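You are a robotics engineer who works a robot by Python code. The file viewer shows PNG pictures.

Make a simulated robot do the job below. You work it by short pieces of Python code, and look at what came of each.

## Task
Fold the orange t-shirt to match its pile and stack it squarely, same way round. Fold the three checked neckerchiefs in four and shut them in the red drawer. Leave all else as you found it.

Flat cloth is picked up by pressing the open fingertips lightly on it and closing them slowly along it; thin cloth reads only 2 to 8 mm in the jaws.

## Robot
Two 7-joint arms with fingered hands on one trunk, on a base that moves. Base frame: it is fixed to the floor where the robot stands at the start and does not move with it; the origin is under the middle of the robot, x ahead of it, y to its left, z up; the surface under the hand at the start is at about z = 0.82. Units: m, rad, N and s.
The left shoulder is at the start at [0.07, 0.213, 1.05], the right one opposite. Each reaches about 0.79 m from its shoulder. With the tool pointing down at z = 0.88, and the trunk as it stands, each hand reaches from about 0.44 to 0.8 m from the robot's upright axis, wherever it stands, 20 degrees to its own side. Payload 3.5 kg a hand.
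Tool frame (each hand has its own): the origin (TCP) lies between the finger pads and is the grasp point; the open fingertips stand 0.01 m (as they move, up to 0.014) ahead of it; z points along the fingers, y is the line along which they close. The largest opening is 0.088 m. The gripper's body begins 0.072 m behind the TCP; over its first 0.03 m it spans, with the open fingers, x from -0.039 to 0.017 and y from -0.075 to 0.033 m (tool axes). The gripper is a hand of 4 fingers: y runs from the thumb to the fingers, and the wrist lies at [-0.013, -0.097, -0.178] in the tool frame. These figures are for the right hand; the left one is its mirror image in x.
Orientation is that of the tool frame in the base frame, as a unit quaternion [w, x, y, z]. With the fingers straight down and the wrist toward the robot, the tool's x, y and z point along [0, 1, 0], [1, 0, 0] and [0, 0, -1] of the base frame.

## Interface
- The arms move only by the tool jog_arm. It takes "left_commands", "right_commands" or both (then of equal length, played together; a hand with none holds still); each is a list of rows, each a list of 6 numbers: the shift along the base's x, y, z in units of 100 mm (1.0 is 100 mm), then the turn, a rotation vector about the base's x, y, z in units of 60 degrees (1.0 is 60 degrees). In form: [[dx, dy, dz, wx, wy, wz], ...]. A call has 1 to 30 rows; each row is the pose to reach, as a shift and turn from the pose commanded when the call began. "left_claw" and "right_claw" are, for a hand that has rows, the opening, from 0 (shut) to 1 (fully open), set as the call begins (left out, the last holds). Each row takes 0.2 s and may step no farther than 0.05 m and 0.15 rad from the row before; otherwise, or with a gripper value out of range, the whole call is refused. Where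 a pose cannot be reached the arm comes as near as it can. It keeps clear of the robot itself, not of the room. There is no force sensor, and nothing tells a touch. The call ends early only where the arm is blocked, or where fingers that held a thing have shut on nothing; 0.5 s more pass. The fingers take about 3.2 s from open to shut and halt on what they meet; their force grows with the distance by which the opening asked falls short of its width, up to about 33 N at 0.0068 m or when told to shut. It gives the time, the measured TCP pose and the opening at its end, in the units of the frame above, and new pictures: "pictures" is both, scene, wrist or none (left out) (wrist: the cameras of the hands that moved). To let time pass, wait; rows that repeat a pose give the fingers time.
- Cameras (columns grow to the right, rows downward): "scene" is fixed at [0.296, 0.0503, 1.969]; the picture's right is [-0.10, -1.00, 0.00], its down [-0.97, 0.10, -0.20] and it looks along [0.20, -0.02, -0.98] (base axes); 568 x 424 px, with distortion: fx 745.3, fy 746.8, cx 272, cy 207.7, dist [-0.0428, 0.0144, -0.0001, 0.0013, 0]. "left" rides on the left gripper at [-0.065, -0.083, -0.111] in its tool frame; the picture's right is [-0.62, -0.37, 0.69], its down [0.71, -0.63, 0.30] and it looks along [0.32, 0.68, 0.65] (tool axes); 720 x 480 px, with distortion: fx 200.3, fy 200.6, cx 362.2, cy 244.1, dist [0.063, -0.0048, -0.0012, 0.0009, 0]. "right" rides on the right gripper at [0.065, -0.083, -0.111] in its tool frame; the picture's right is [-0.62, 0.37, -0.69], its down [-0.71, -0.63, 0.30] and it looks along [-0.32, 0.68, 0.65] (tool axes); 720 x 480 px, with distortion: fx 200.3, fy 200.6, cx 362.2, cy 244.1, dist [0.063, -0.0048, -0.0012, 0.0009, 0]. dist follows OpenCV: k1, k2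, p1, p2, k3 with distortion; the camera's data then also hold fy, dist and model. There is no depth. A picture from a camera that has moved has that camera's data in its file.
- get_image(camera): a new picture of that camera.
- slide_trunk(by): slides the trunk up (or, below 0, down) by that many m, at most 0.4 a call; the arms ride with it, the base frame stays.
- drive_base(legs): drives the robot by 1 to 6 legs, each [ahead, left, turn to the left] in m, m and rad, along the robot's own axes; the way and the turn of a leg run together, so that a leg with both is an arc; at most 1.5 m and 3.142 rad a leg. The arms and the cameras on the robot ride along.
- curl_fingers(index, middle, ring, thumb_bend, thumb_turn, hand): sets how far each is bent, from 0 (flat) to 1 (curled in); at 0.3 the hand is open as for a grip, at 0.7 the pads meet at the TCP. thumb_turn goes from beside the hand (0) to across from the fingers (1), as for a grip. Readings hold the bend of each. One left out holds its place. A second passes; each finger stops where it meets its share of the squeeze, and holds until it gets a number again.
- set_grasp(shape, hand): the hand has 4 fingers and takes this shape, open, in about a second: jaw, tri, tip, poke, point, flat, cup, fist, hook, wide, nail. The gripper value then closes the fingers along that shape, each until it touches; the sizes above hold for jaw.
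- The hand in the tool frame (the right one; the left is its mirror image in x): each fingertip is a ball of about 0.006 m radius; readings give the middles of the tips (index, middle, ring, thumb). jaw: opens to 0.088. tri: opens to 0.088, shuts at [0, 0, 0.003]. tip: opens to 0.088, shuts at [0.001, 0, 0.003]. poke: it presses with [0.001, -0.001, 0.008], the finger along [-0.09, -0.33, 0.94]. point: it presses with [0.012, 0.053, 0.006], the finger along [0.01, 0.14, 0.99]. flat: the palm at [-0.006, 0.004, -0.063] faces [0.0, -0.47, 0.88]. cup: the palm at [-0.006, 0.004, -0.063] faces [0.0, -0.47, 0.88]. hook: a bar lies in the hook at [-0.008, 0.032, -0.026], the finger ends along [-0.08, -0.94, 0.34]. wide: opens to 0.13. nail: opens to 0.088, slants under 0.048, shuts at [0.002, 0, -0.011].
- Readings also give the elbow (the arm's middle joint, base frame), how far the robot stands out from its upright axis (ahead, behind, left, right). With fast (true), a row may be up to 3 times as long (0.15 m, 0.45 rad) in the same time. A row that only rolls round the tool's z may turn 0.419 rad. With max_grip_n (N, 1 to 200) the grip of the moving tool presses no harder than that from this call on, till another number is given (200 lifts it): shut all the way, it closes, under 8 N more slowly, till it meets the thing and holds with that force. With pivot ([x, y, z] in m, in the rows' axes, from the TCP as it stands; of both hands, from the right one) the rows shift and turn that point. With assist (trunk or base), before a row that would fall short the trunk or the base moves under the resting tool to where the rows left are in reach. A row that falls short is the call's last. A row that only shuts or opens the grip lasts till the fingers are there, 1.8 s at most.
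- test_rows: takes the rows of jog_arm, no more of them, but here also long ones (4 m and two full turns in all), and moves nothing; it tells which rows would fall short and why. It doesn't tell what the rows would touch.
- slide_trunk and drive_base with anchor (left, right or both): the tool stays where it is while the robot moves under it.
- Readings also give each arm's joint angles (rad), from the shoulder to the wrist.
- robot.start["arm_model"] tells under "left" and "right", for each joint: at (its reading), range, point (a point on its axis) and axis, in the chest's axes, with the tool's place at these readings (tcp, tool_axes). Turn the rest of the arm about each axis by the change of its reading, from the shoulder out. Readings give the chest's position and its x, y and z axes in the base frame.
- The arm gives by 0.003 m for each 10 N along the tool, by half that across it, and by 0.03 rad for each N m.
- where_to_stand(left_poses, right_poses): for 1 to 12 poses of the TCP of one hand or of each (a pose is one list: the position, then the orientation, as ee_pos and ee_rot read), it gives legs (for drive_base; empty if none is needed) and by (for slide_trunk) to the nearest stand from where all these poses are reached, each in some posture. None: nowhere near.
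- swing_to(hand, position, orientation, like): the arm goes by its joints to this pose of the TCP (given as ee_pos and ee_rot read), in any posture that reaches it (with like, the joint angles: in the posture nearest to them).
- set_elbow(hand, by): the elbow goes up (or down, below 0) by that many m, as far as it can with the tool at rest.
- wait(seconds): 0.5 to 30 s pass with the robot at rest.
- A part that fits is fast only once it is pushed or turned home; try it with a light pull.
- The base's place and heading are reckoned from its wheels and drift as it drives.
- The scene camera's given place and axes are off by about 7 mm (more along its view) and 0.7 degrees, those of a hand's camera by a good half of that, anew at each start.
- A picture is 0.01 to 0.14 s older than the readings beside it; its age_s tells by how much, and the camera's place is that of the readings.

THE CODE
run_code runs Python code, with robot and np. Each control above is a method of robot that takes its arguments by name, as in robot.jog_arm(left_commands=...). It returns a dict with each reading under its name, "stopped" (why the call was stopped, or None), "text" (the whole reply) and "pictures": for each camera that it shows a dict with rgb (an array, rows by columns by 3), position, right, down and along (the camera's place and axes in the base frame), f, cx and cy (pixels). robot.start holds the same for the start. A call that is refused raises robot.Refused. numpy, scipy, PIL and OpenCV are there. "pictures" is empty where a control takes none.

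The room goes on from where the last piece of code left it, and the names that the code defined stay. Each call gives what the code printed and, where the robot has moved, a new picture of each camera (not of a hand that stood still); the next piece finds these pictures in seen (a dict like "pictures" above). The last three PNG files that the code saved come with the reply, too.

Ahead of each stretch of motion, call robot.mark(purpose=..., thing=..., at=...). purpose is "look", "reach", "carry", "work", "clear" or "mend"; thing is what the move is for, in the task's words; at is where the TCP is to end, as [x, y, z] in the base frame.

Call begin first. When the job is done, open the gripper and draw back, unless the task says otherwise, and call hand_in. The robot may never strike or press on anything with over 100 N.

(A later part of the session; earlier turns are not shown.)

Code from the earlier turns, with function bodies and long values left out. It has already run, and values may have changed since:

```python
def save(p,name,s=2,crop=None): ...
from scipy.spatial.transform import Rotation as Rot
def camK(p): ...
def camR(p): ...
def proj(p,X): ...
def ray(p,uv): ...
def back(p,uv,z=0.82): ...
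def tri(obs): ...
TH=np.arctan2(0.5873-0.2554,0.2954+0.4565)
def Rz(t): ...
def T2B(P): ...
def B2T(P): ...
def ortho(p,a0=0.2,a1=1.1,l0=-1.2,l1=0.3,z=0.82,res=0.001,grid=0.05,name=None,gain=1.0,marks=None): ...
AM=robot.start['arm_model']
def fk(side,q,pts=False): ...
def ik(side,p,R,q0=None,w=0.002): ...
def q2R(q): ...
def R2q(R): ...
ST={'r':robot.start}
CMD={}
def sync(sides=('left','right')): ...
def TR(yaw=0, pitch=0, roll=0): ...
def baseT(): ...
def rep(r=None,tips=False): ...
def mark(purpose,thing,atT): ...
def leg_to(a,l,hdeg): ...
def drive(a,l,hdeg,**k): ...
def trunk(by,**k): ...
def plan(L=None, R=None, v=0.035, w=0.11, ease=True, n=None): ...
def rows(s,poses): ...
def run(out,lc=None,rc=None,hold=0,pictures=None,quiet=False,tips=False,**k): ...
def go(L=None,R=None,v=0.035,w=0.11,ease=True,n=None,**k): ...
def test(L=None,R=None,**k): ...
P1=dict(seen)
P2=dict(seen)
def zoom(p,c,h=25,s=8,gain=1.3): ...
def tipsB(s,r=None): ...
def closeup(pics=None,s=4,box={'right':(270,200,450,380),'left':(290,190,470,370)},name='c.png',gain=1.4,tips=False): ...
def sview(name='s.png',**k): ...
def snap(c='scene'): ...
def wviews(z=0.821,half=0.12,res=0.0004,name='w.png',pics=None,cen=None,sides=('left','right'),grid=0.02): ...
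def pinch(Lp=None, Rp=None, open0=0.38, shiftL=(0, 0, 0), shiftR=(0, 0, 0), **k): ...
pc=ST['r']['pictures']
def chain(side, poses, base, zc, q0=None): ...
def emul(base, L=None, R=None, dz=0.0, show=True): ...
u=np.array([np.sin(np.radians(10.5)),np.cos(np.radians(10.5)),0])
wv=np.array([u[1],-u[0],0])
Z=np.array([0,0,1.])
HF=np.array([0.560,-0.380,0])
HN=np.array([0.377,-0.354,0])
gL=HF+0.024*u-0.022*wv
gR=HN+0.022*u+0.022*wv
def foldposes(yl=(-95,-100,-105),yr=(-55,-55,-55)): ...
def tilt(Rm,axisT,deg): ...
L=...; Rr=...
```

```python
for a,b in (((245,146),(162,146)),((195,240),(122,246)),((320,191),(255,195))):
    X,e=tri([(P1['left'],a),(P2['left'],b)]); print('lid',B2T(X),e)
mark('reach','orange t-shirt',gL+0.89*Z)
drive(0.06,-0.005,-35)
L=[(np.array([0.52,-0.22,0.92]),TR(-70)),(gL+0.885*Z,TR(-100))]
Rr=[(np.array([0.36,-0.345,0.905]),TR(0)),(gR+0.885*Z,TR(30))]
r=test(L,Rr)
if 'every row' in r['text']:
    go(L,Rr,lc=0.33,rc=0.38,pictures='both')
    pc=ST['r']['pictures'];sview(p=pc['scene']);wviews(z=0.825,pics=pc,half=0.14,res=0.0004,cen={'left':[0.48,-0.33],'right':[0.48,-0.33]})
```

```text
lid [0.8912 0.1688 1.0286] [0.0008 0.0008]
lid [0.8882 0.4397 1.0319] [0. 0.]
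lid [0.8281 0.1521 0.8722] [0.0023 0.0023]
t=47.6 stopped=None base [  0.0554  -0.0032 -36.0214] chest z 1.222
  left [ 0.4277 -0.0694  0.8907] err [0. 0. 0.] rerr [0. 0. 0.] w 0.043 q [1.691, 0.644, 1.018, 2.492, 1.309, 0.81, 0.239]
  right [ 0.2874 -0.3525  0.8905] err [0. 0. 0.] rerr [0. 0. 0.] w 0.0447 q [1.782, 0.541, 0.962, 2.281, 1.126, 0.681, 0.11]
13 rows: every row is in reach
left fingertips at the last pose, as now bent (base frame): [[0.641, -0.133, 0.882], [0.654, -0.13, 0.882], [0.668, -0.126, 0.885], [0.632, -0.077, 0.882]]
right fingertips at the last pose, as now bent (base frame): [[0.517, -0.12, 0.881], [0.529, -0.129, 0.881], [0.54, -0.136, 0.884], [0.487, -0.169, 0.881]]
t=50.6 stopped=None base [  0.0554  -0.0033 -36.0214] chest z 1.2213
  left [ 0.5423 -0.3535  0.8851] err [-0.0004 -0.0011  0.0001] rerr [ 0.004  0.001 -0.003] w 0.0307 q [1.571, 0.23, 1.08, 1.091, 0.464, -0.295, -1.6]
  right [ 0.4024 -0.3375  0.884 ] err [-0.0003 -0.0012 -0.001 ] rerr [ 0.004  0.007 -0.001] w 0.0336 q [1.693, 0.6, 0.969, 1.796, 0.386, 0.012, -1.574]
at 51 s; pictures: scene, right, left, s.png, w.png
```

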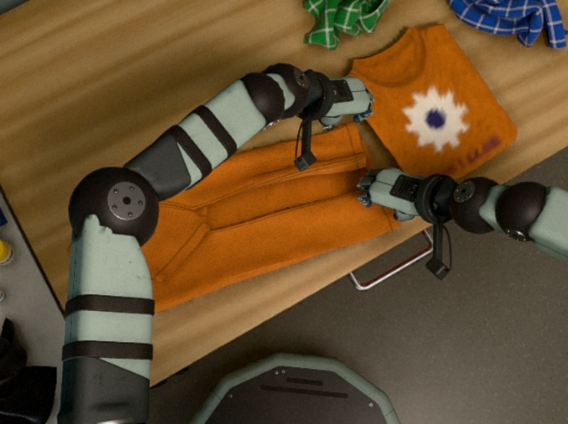

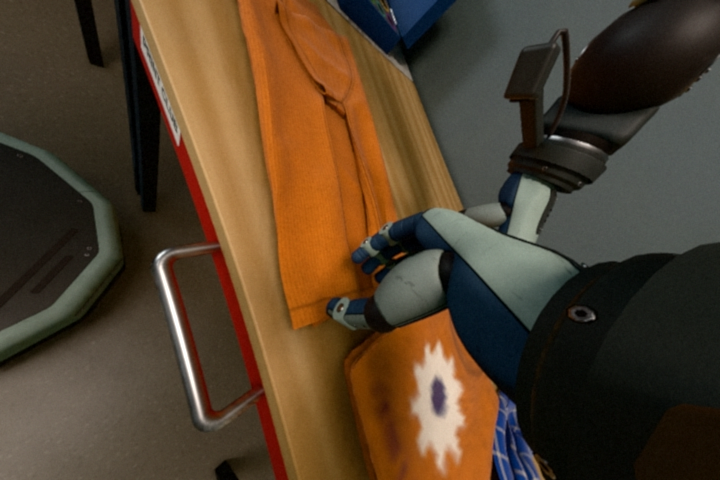

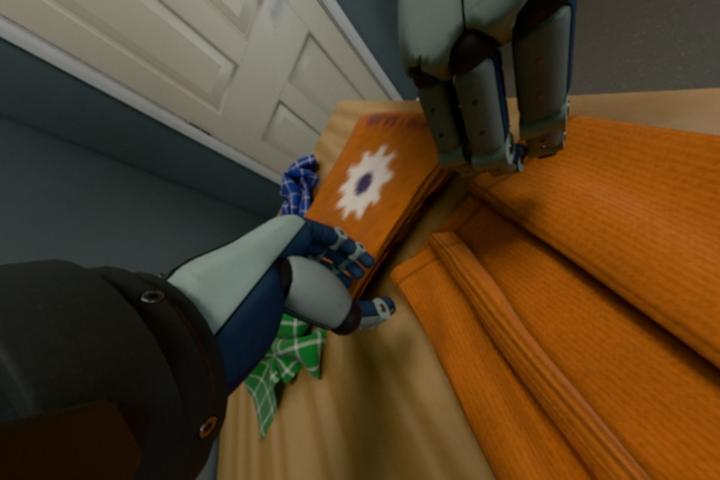

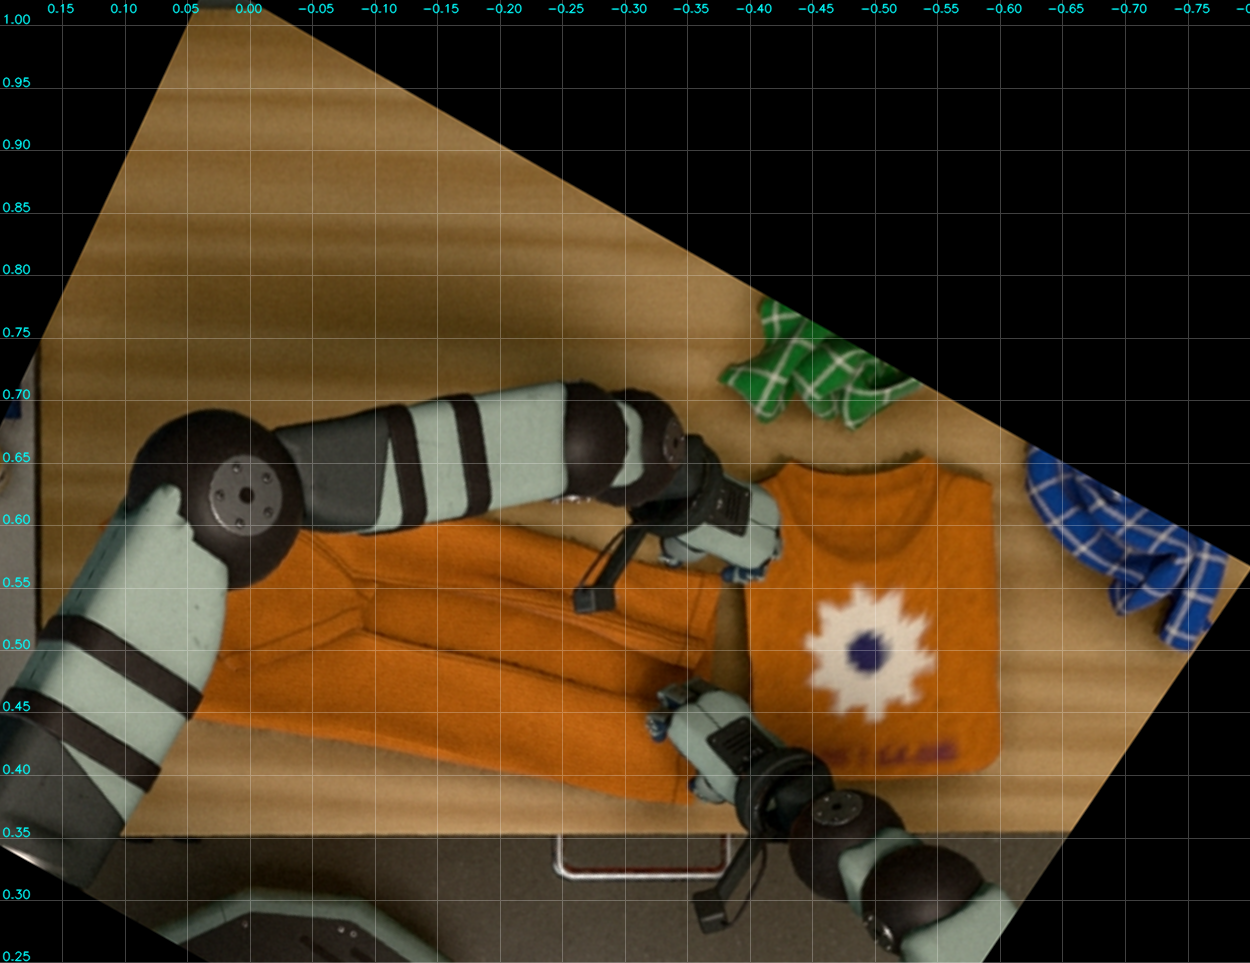

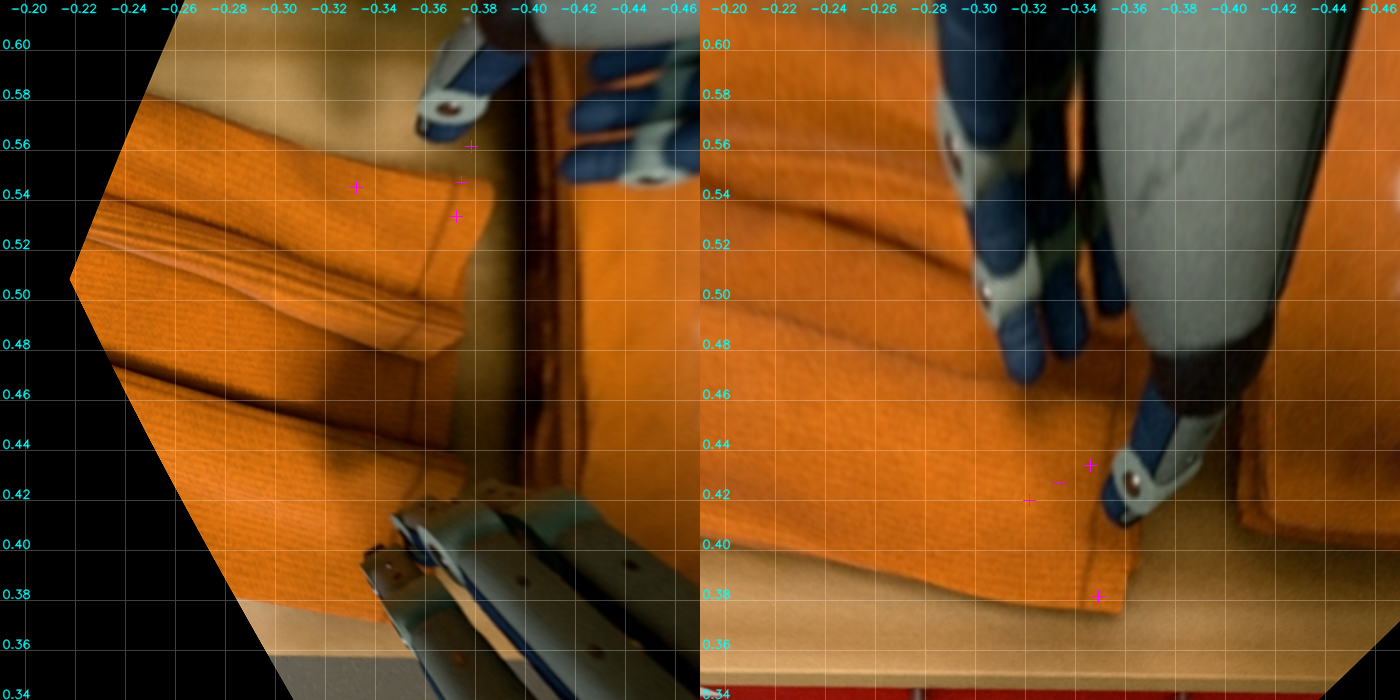

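```python
LOG=[]
def look(tag='',close=True,**k):
    pc=ST['r']['pictures']; LOG.append((tag,pc,ST['r']))
    if 'scene' in pc: sview(p=pc['scene'],**k)
    if close and ('left' in pc or 'right' in pc): closeup(pc)
    return pc
LOG.append(('hem hover',pc,ST['r']))
gL=np.array([0.539,-0.354,0]);gR=np.array([0.402,-0.337,0])
go([(gL+0.845*Z,None),(gL+0.830*Z,None)],[(gR+0.848*Z,None),(gR+0.833*Z,None)],v=0.015,tips=True)
```

```text
t=52.0 stopped=None base [  0.0554  -0.0033 -36.0214] chest z 1.2215
  left [ 0.538  -0.3563  0.8336] err [-0.001  -0.0023  0.0036] rerr [-0.006  0.002 -0.001] w 0.029 q [1.449, 0.162, 1.031, 0.946, 0.37, -0.311, -1.628]
     bend [0.58, 0.57, 0.57, 0.57, 1.0] tipsT [[0.5294, -0.3754, 0.8316], [0.5429, -0.3773, 0.8302], [0.5573, -0.3812, 0.8339], [0.5421, -0.3361, 0.8304]]
  right [ 0.4034 -0.337   0.8377] err [0.0014 0.     0.0047] rerr [ 0.005 -0.007 -0.001] w 0.0334 q [1.578, 0.555, 0.925, 1.693, 0.278, 0.028, -1.646]
     bend [0.56, 0.56, 0.55, 0.55, 1.0] tipsT [[0.4188, -0.3224, 0.8338], [0.4263, -0.3336, 0.8361], [0.4348, -0.3453, 0.8376], [0.3826, -0.3487, 0.8345]]
at 52 s; pictures: scene, right, left
```

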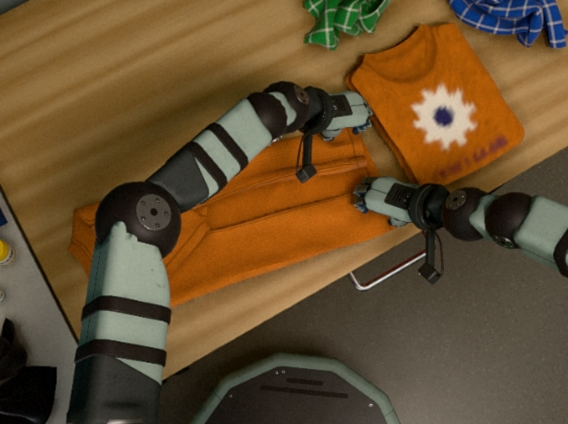

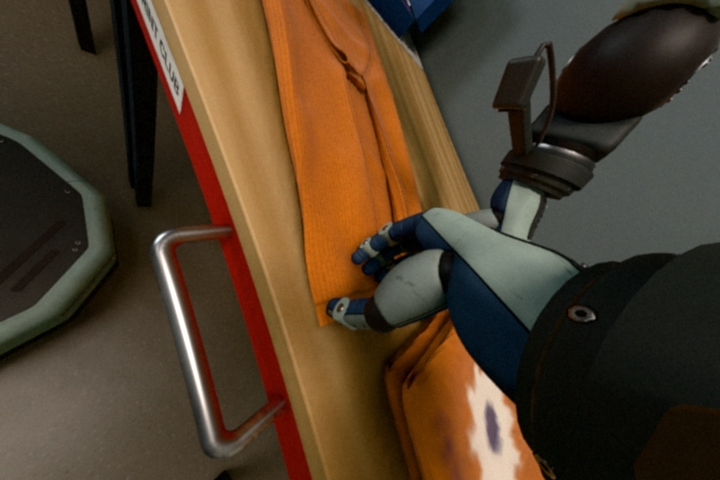

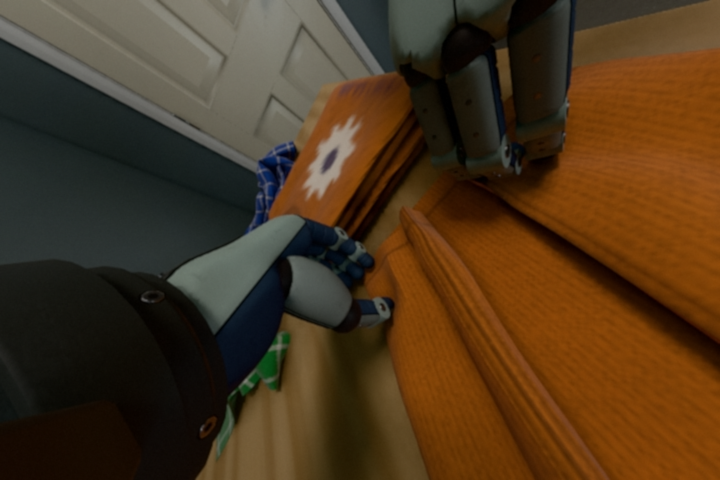

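```python
pinch(True,True,open0=0.36,shiftL=0.011*u-0.001*Z,shiftR=0.002*u,tips=True)
gL=B2T(CMD['left'][0])*[1,1,0];gR=B2T(CMD['right'][0])*[1,1,0]
mark('work','orange t-shirt',gL+0.09*u+0.98*Z)
L=[(gL+0.015*u+0.875*Z,None),(gL+0.09*u+0.98*Z,tilt(TR(-100),wv,-8))]
Rr=[(gR+0.015*u+0.875*Z,None),(gR+0.09*u+0.98*Z,tilt(TR(30),wv,-8))]
go(L,Rr,v=0.025,pictures='both');look('hem lifted');
```

```text
t=54.0 stopped=None base [  0.0554  -0.0033 -36.0214] chest z 1.2214
  left [ 0.5405 -0.347   0.8347] err [-0.0005 -0.0038  0.0057] rerr [-0.006 -0.    -0.001] w 0.0 q [1.463, 0.201, 1.03, 1.004, 0.361, -0.29, -1.63]
     bend [0.69, 0.7, 0.72, 0.7, 1.0] tipsT [[0.5341, -0.3527, 0.8311], [0.547, -0.3525, 0.8296], [0.5639, -0.3485, 0.8341], [0.5402, -0.3403, 0.8318]]
  right [ 0.4053 -0.3352  0.8376] err [ 0.0029 -0.0002  0.0046] rerr [ 0.005 -0.007 -0.001] w 0.0 q [1.58, 0.55, 0.927, 1.693, 0.279, 0.031, -1.642]
     bend [0.68, 0.71, 0.72, 0.7, 1.0] tipsT [[0.4049, -0.3288, 0.834], [0.4108, -0.3427, 0.8339], [0.4161, -0.3557, 0.8381], [0.3974, -0.3395, 0.8348]]
t=56.4 stopped=None base [  0.0554  -0.0033 -36.0214] chest z 1.2215
  left [ 0.5571 -0.2554  0.98  ] err [-0.0003 -0.0007  0.    ] rerr [ 0.     0.006 -0.002] w 0.0 q [1.787, 0.712, 1.11, 1.63, 0.449, -0.253, -1.614]
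  right [ 0.4196 -0.2475  0.9792] err [ 0.0008 -0.001  -0.0008] rerr [ 0.005  0.001 -0.005] w 0.0 q [1.936, 0.347, 1.134, 1.983, 0.695, 0.14, -1.143]
at 57 s; pictures: scene, right, left, s.png, c.png
```

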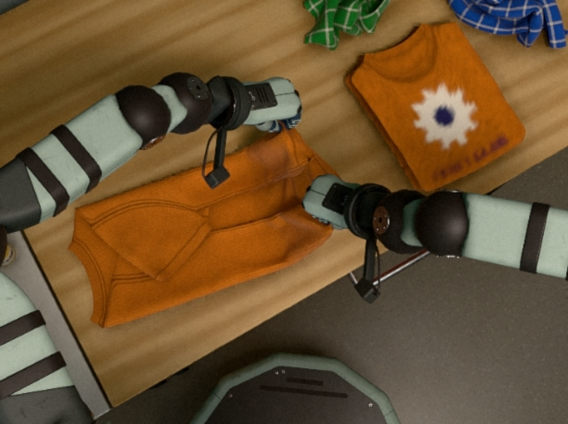

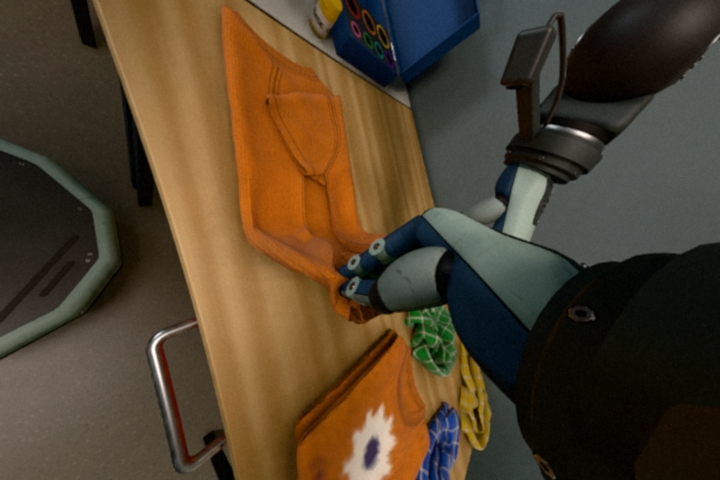

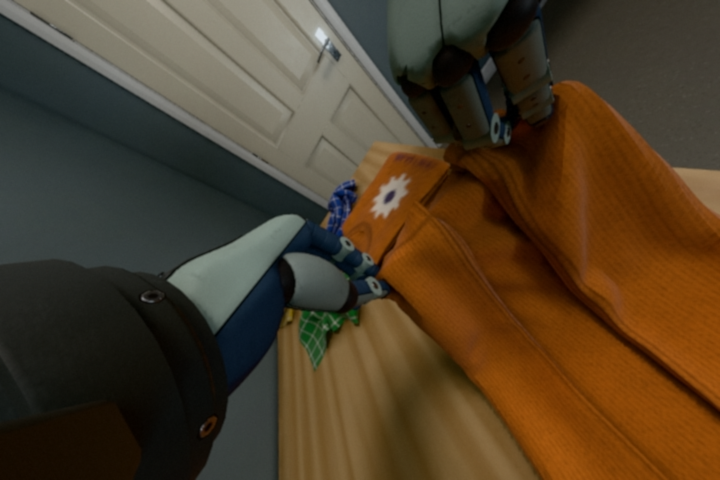

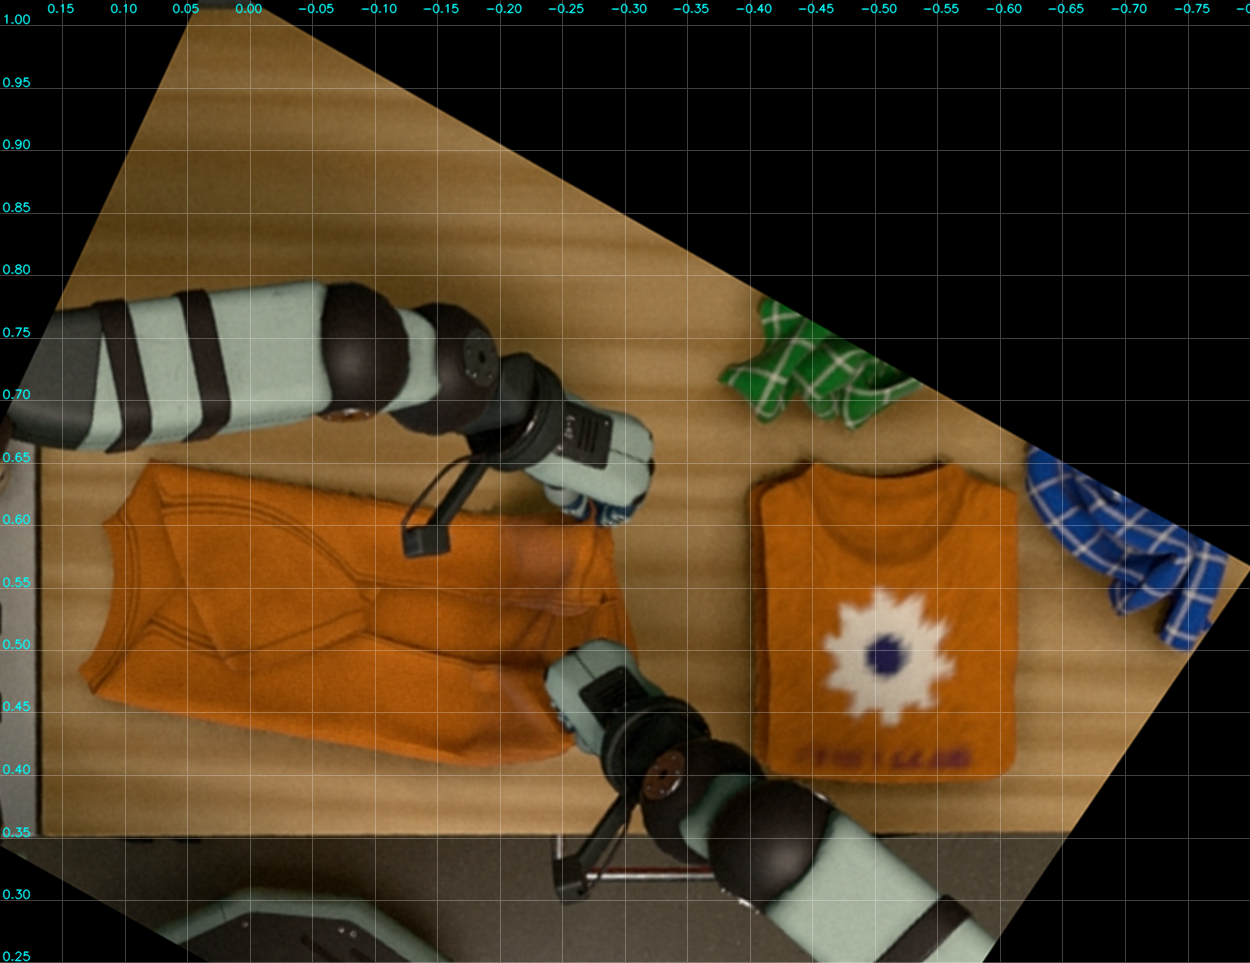

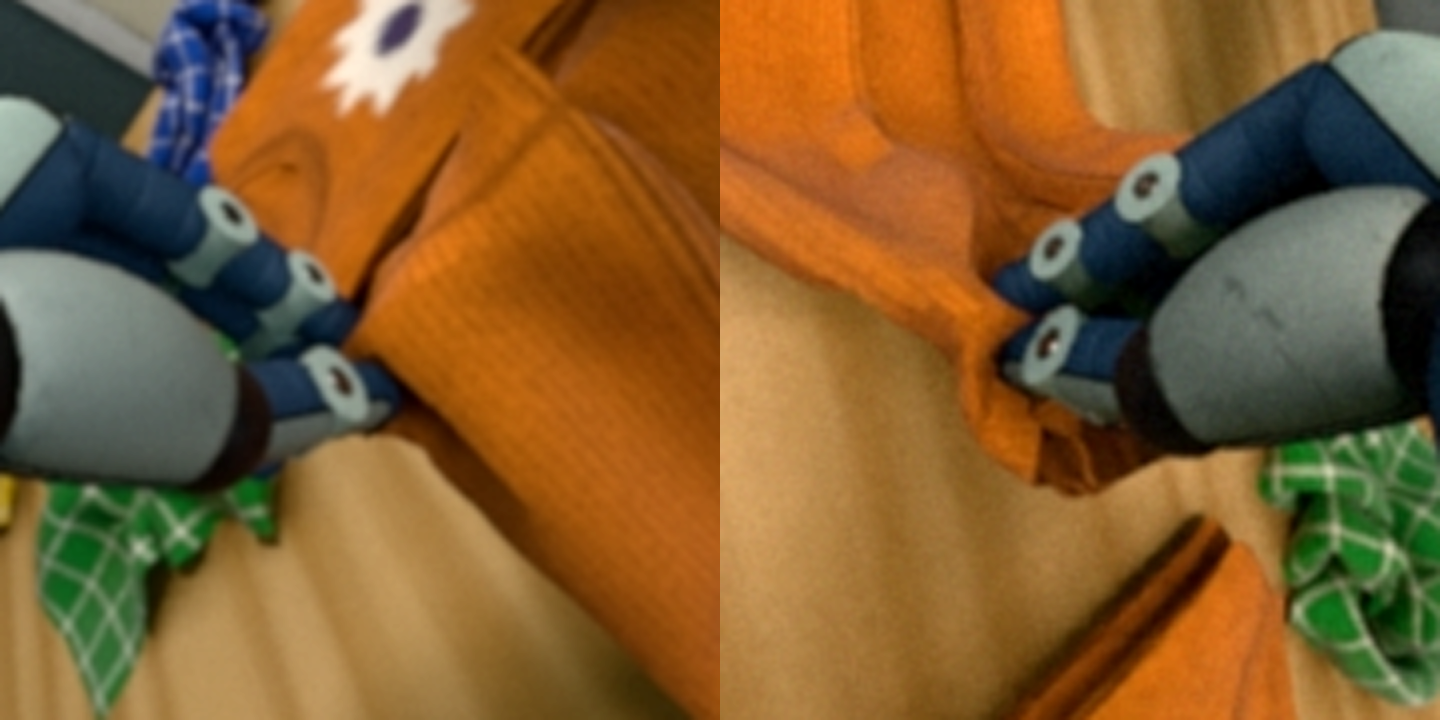

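```python
p=LOG[0][1]['right']
for uv in ((148,210),(138,196),(97,65),(225,462)): print(uv,B2T(back(p,uv,0.0)))
for uv in ((122,258),(110,205)): print('base rim',B2T(back(p,uv,0.1)))
save(p,'r.png',3,(0,0,300,480))
```

```text
(148, 210) [[ 0.4061  0.1142 -0.    ]]
(138, 196) [[0.3948 0.1682 0.    ]]
(97, 65) [[0.4168 0.6776 0.    ]]
(225, 462) [[ 0.4079 -0.7852 -0.    ]]
base rim [[ 0.3152 -0.0749  0.1   ]]
base rim [[0.3261 0.0895 0.1   ]]
at 57 s; pictures: r.png
```

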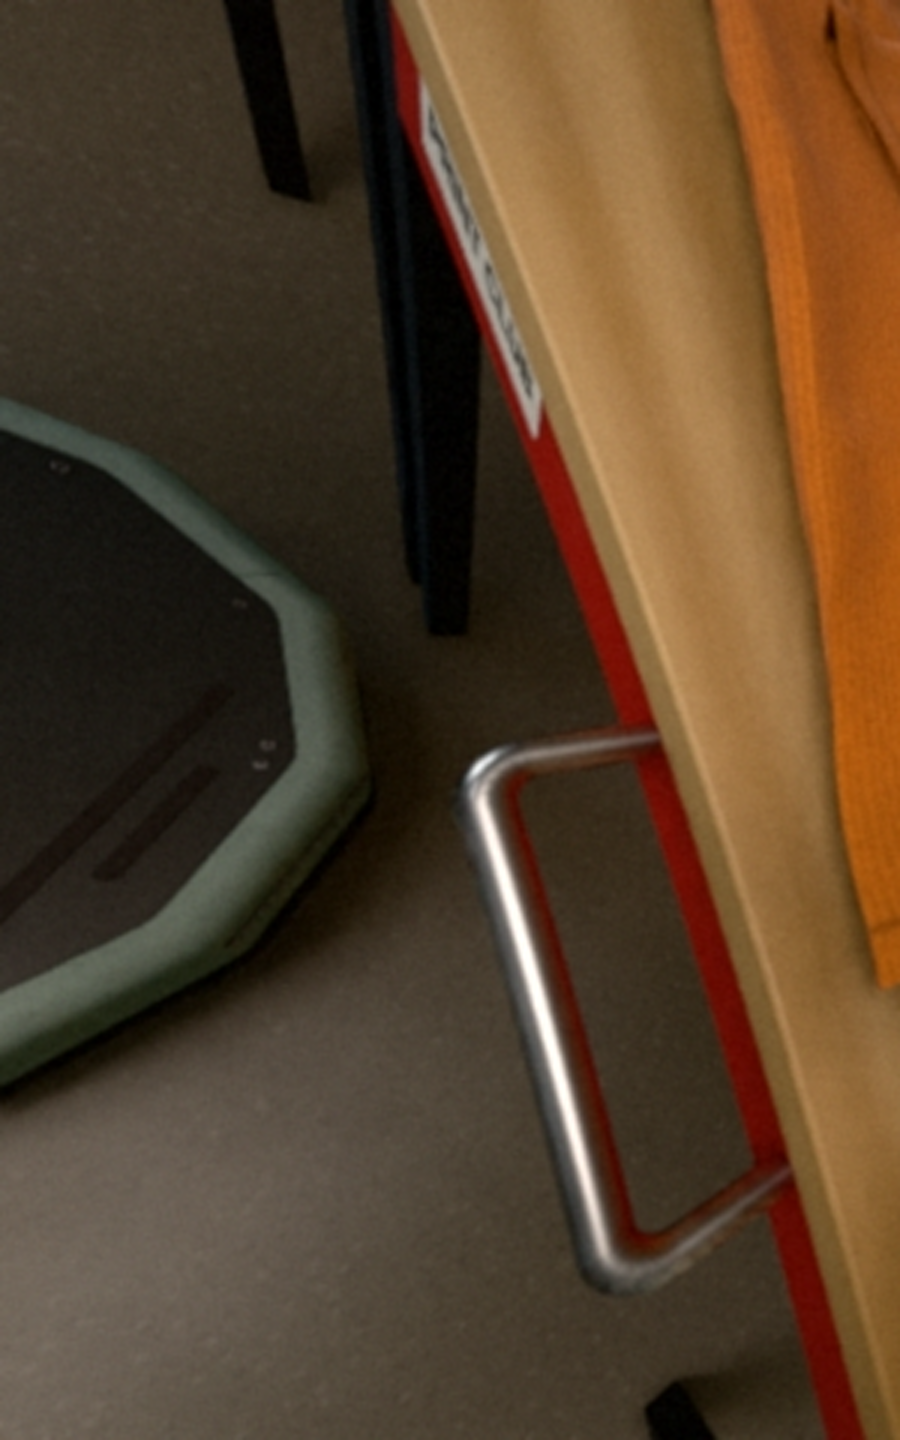

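```python
mark('work','orange t-shirt',gL+0.405*u+0.865*Z)
drive(0.08,0.25,-36)
L=[(gL+0.385*u+0.93*Z,tilt(TR(-100),wv,-18)),(gL+0.405*u+0.868*Z,tilt(TR(-100),wv,-30))]
Rr=[(gR+0.40*u+0.93*Z,tilt(TR(30),wv,-18)),(gR+0.425*u+0.868*Z,tilt(TR(25),wv,-30))]
r=test(L,Rr,v=0.025)
if 'every row' in r['text']:
    go(L,Rr,v=0.025,pictures='both',tips=True);look('hem down');
```

```text
t=59.1 stopped=None base [  0.0831   0.251  -36.5943] chest z 1.2217
  left [0.5845 0.0019 0.9799] err [0. 0. 0.] rerr [0. 0. 0.] w 0.0 q [1.787, 0.712, 1.108, 1.634, 0.447, -0.244, -1.618]
  right [0.4463 0.0099 0.9798] err [0. 0. 0.] rerr [0. 0. 0.] w 0.0 q [1.936, 0.347, 1.134, 1.984, 0.695, 0.14, -1.143]
7 rows: every row is in reach
left fingertips at the last pose, as now bent (base frame): [[0.536, 0.289, 0.867], [0.547, 0.294, 0.865], [0.562, 0.304, 0.866], [0.537, 0.301, 0.861]]
right fingertips at the last pose, as now bent (base frame): [[0.401, 0.272, 0.862], [0.413, 0.264, 0.868], [0.421, 0.255, 0.877], [0.402, 0.261, 0.868]]
t=61.7 stopped=None base [  0.0831   0.251  -36.5943] chest z 1.2223
  left [0.6145 0.0549 0.8683] err [-0.0003 -0.0001  0.0003] rerr [-0.002 -0.002 -0.002] w 0.0 q [1.297, 0.876, 1.105, 1.407, -0.197, -0.483, -1.883]
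     bend [0.69, 0.69, 0.72, 0.7, 1.0] tipsT [[0.6078, 0.0491, 0.8678], [0.6191, 0.0488, 0.8654], [0.6378, 0.0527, 0.8664], [0.6134, 0.0595, 0.8613]]
  right [0.4796 0.0829 0.8685] err [-0.0002  0.      0.0005] rerr [-0.003 -0.002 -0.   ] w 0.0 q [1.721, -0.328, 1.019, 1.569, 1.012, 0.384, -0.874]
     bend [0.7, 0.71, 0.72, 0.7, 1.0] tipsT [[0.4766, 0.0873, 0.8626], [0.4852, 0.0742, 0.8678], [0.4891, 0.0643, 0.8787], [0.4745, 0.0784, 0.8699]]
at 62 s; pictures: scene, right, left, s.png, c.png
```

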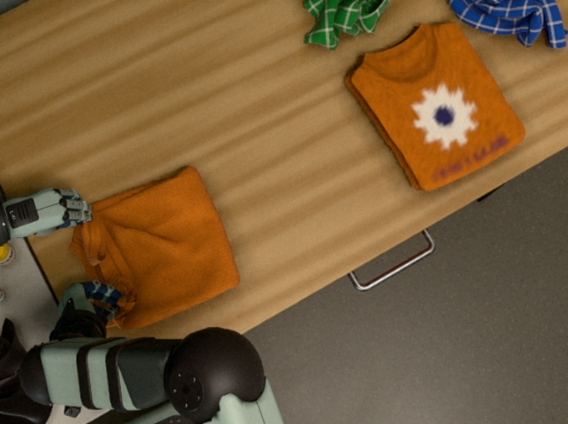

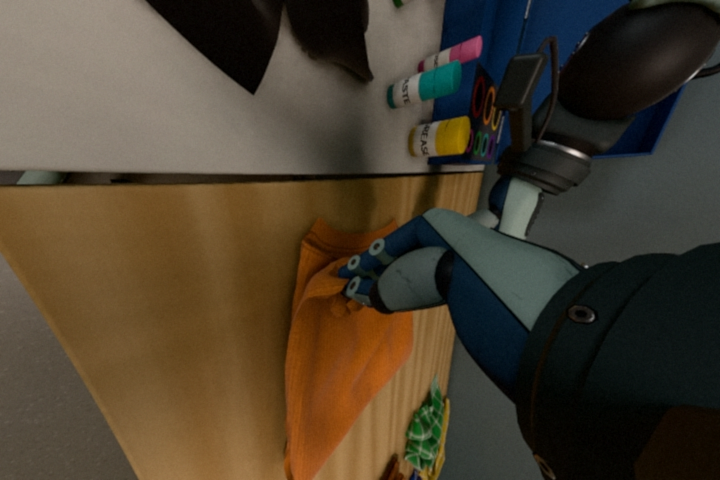

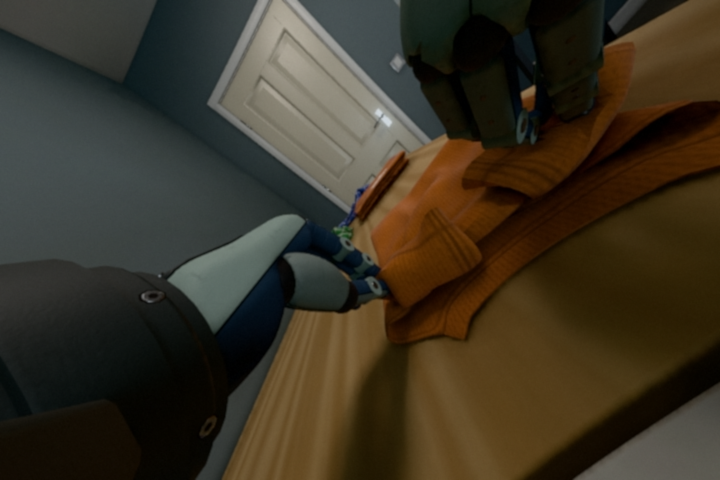

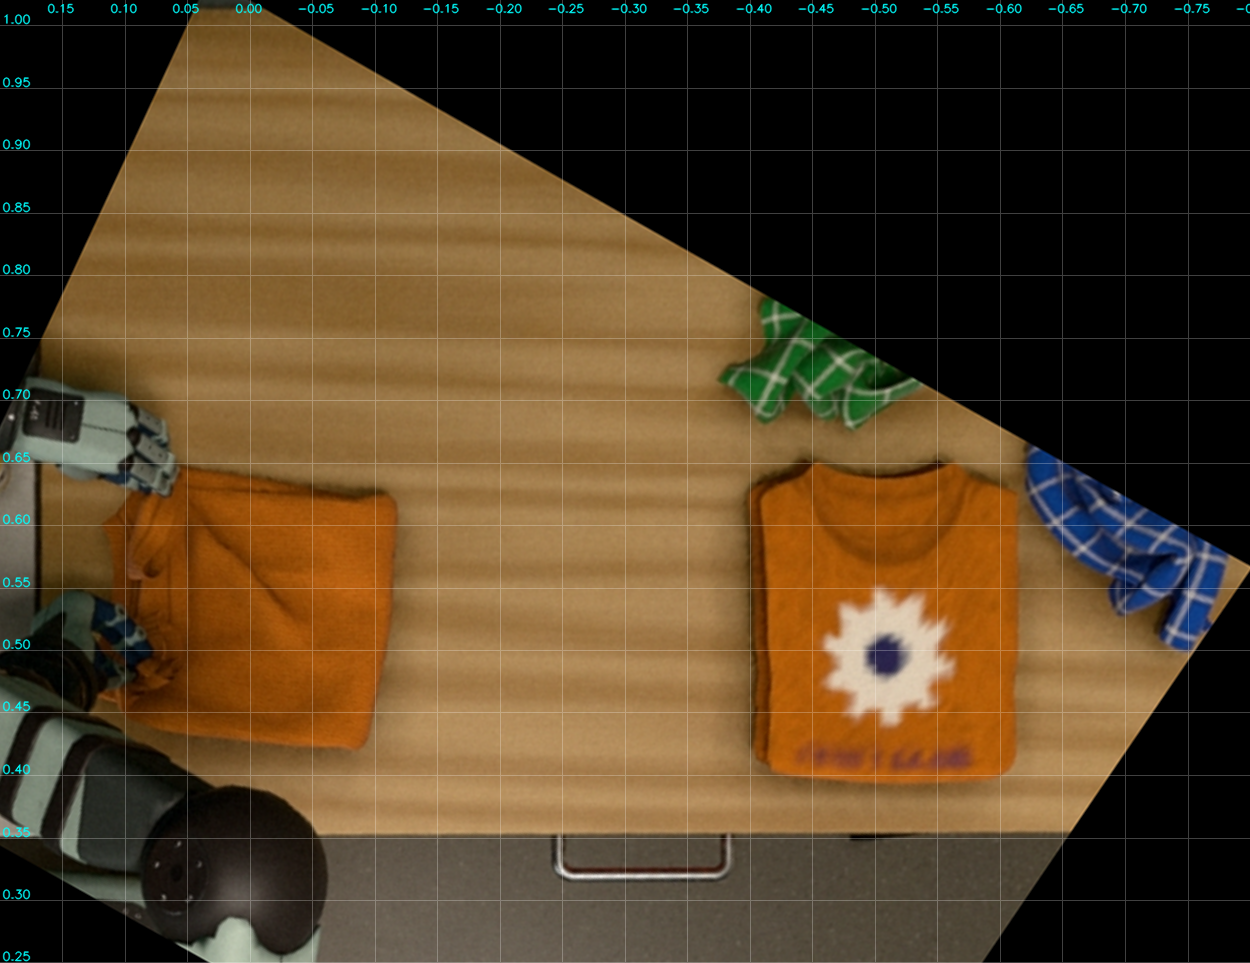

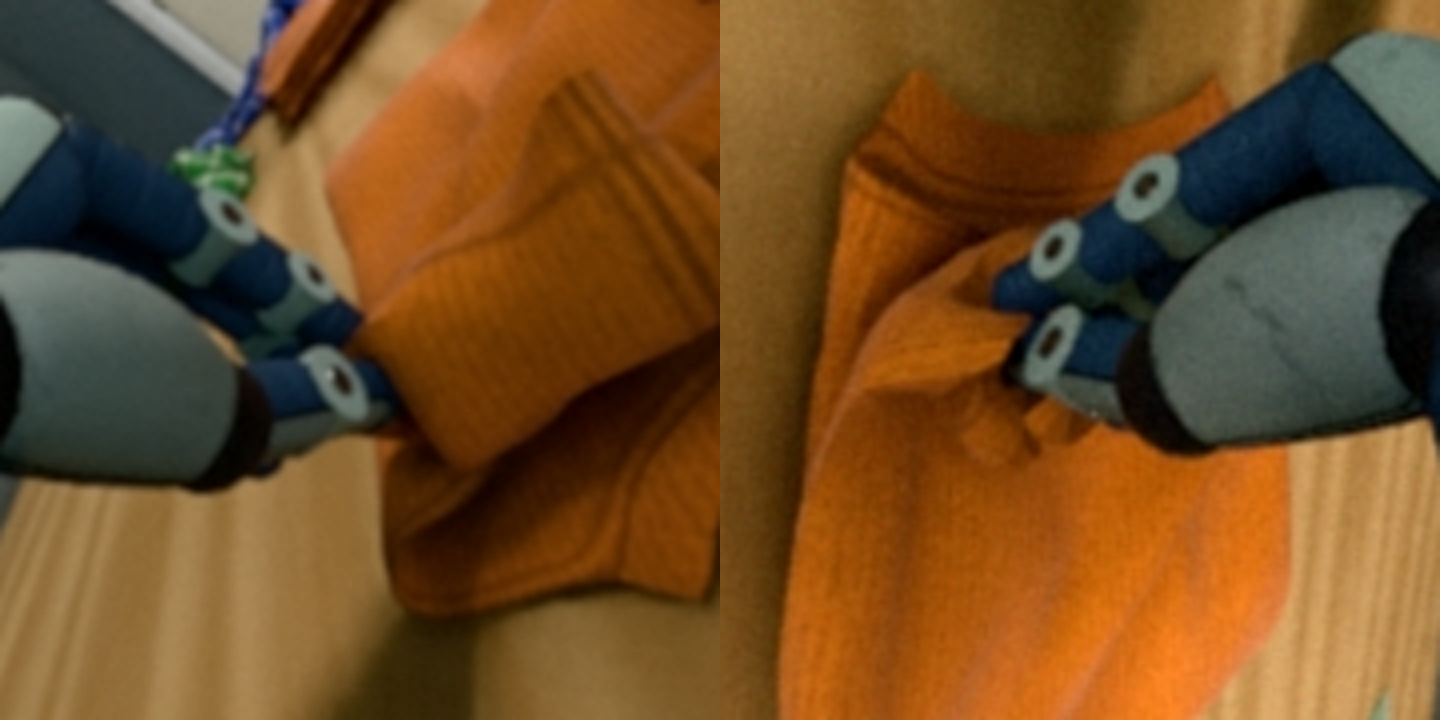

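```python
mark('work','orange t-shirt',gL+0.372*u+0.862*Z)
L=[(gL+0.35*u+0.925*Z,tilt(TR(-100),wv,-25)),(gL+0.372*u+0.003*wv+0.863*Z,tilt(TR(-100),wv,-30))]
Rr=[(gR+0.372*u+0.925*Z,tilt(TR(25),wv,-25)),(gR+0.397*u+0.863*Z,tilt(TR(25),wv,-30))]
go(L,Rr,v=0.022,pictures='both',tips=True);look('hem down2',a0=0.35,a1=0.75,l0=-0.25,l1=0.25,res=0.0005,z=0.83);
```

```text
t=65.7 stopped=None base [  0.0831   0.251  -36.5943] chest z 1.2213
  left [0.6114 0.0211 0.8626] err [-0.0004 -0.0009 -0.0004] rerr [ 0.003  0.001 -0.001] w 0.0 q [1.274, 0.782, 1.145, 1.339, -0.171, -0.456, -1.864]
     bend [0.69, 0.69, 0.72, 0.7, 1.0] tipsT [[0.6047, 0.0153, 0.8621], [0.6161, 0.0147, 0.8599], [0.6347, 0.0189, 0.8607], [0.6102, 0.0257, 0.8556]]
  right [0.4754 0.0557 0.8631] err [0.0007 0.0004 0.0001] rerr [ 0.002 -0.001 -0.001] w 0.0 q [1.686, -0.222, 1.037, 1.609, 1.005, 0.435, -0.951]
     bend [0.7, 0.71, 0.72, 0.7, 1.0] tipsT [[0.4724, 0.0602, 0.8572], [0.4813, 0.0484, 0.8624], [0.4849, 0.0371, 0.8732], [0.4703, 0.0512, 0.8645]]
at 66 s; pictures: scene, right, left, s.png, c.png
```

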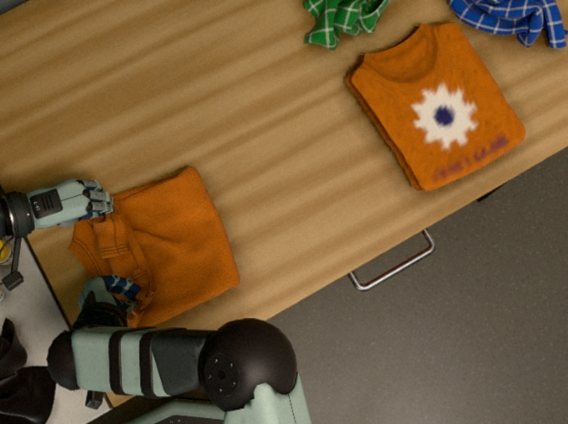

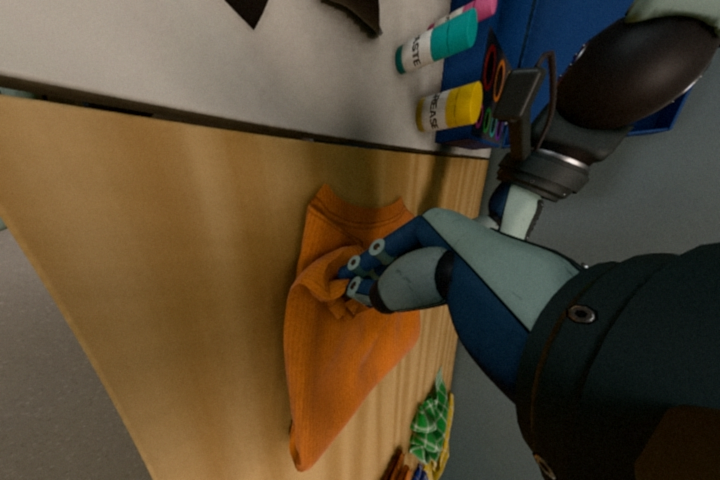

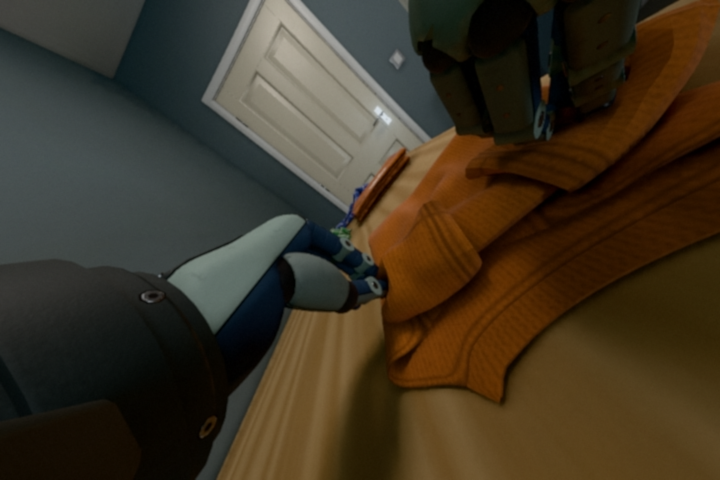

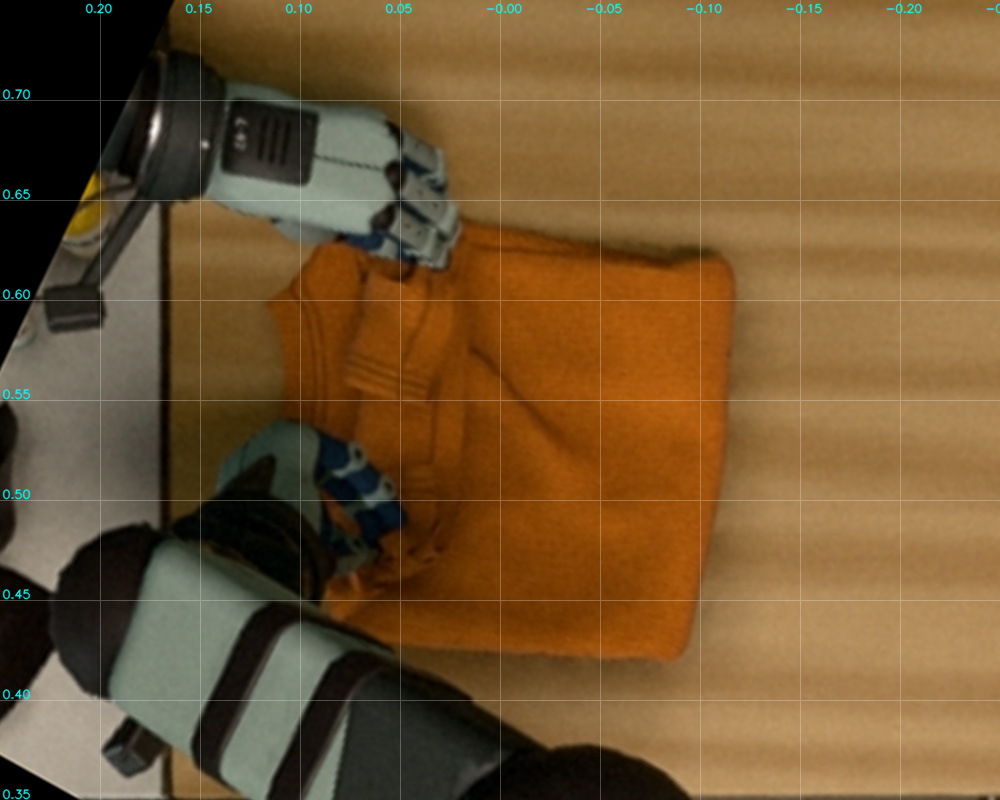

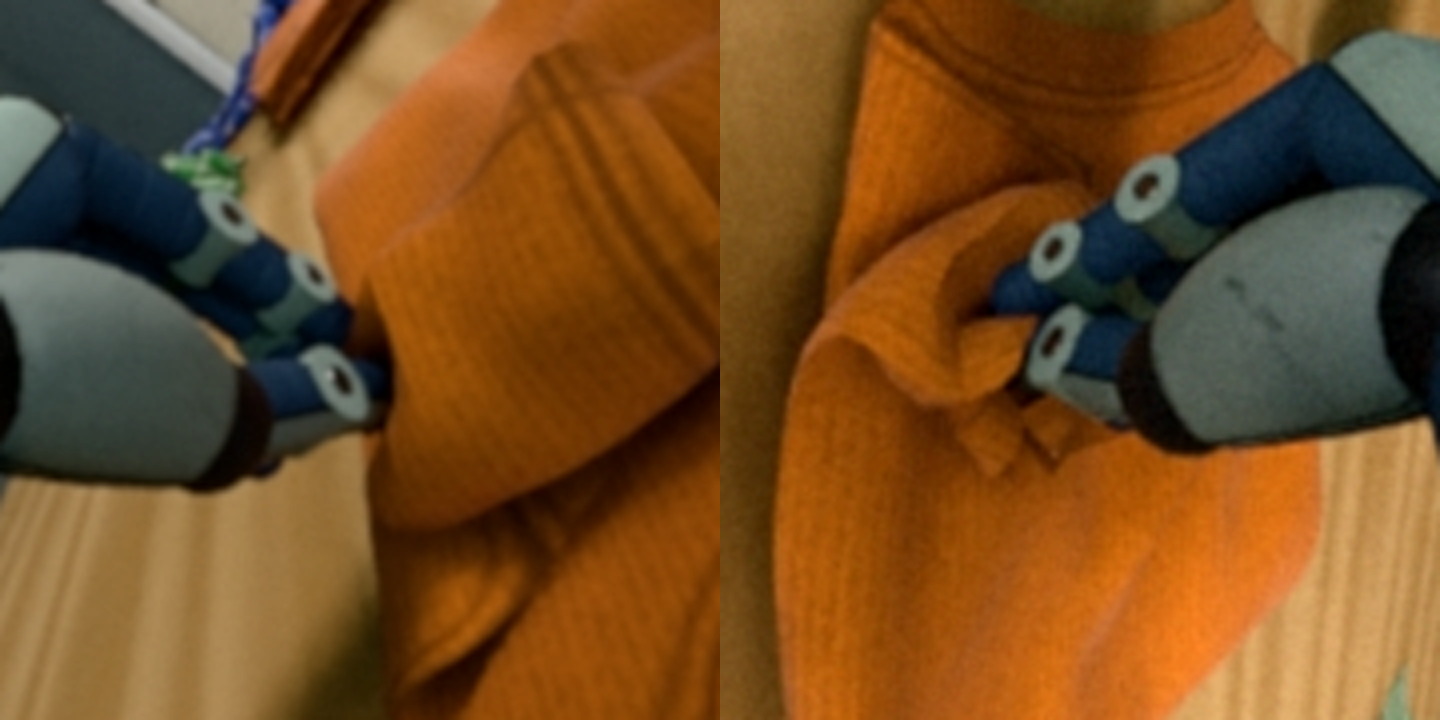

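```python
mark('mend','orange t-shirt',gL+0.362*u+0.862*Z)
L=[(gL+0.31*u+0.95*Z,tilt(TR(-100),wv,-20)),(gL+0.185*u+1.0*Z,tilt(TR(-100),wv,-15))]
Rr=[(gR+0.33*u+0.95*Z,tilt(TR(25),wv,-20)),(gR+0.20*u+1.0*Z,tilt(TR(25),wv,-15))]
L2=[(gL+0.30*u+0.003*wv+0.955*Z,tilt(TR(-100),wv,-24)),(gL+0.358*u+0.005*wv+0.866*Z,tilt(TR(-100),wv,-32))]
R2=[(gR+0.33*u+0.955*Z,tilt(TR(25),wv,-24)),(gR+0.395*u-0.002*wv+0.866*Z,tilt(TR(25),wv,-32))]
r=test(L+L2,Rr+R2,v=0.03)
if 'every row' in r['text']:
    go(L,Rr,v=0.03,quiet=True)
    go(L2,R2,v=0.025,pictures='both',tips=True);look('hem down3',a0=0.35,a1=0.75,l0=-0.25,l1=0.25,res=0.0005,z=0.83);
```

```text
20 rows: every row is in reach
left fingertips at the last pose, as now bent (base frame): [[0.552, 0.244, 0.866], [0.563, 0.249, 0.863], [0.578, 0.259, 0.864], [0.553, 0.256, 0.859]]
right fingertips at the last pose, as now bent (base frame): [[0.406, 0.242, 0.86], [0.419, 0.234, 0.865], [0.426, 0.226, 0.876], [0.407, 0.233, 0.867]]
t=72.4 stopped=None base [  0.0831   0.251  -36.5943] chest z 1.2209
  left [0.611  0.0066 0.8659] err [-0.0002 -0.0013 -0.0001] rerr [-0.    -0.     0.001] w 0.0 q [1.251, 0.749, 1.164, 1.3, -0.211, -0.466, -1.848]
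     bend [0.69, 0.69, 0.72, 0.7, 1.0] tipsT [[0.6043, 0.0008, 0.8656], [0.6157, 0.0002, 0.8634], [0.6343, 0.0044, 0.8639], [0.6098, 0.0109, 0.8588]]
  right [0.4724 0.0542 0.866 ] err [0.0001 0.0005 0.    ] rerr [ 0.004 -0.001  0.   ] w 0.0 q [1.702, -0.246, 1.03, 1.613, 1.037, 0.429, -0.929]
     bend [0.7, 0.71, 0.72, 0.7, 1.0] tipsT [[0.4694, 0.0585, 0.86], [0.4784, 0.0469, 0.8655], [0.482, 0.036, 0.8767], [0.4683, 0.0496, 0.8665]]
at 72 s; pictures: scene, right, left, s.png, c.png
```

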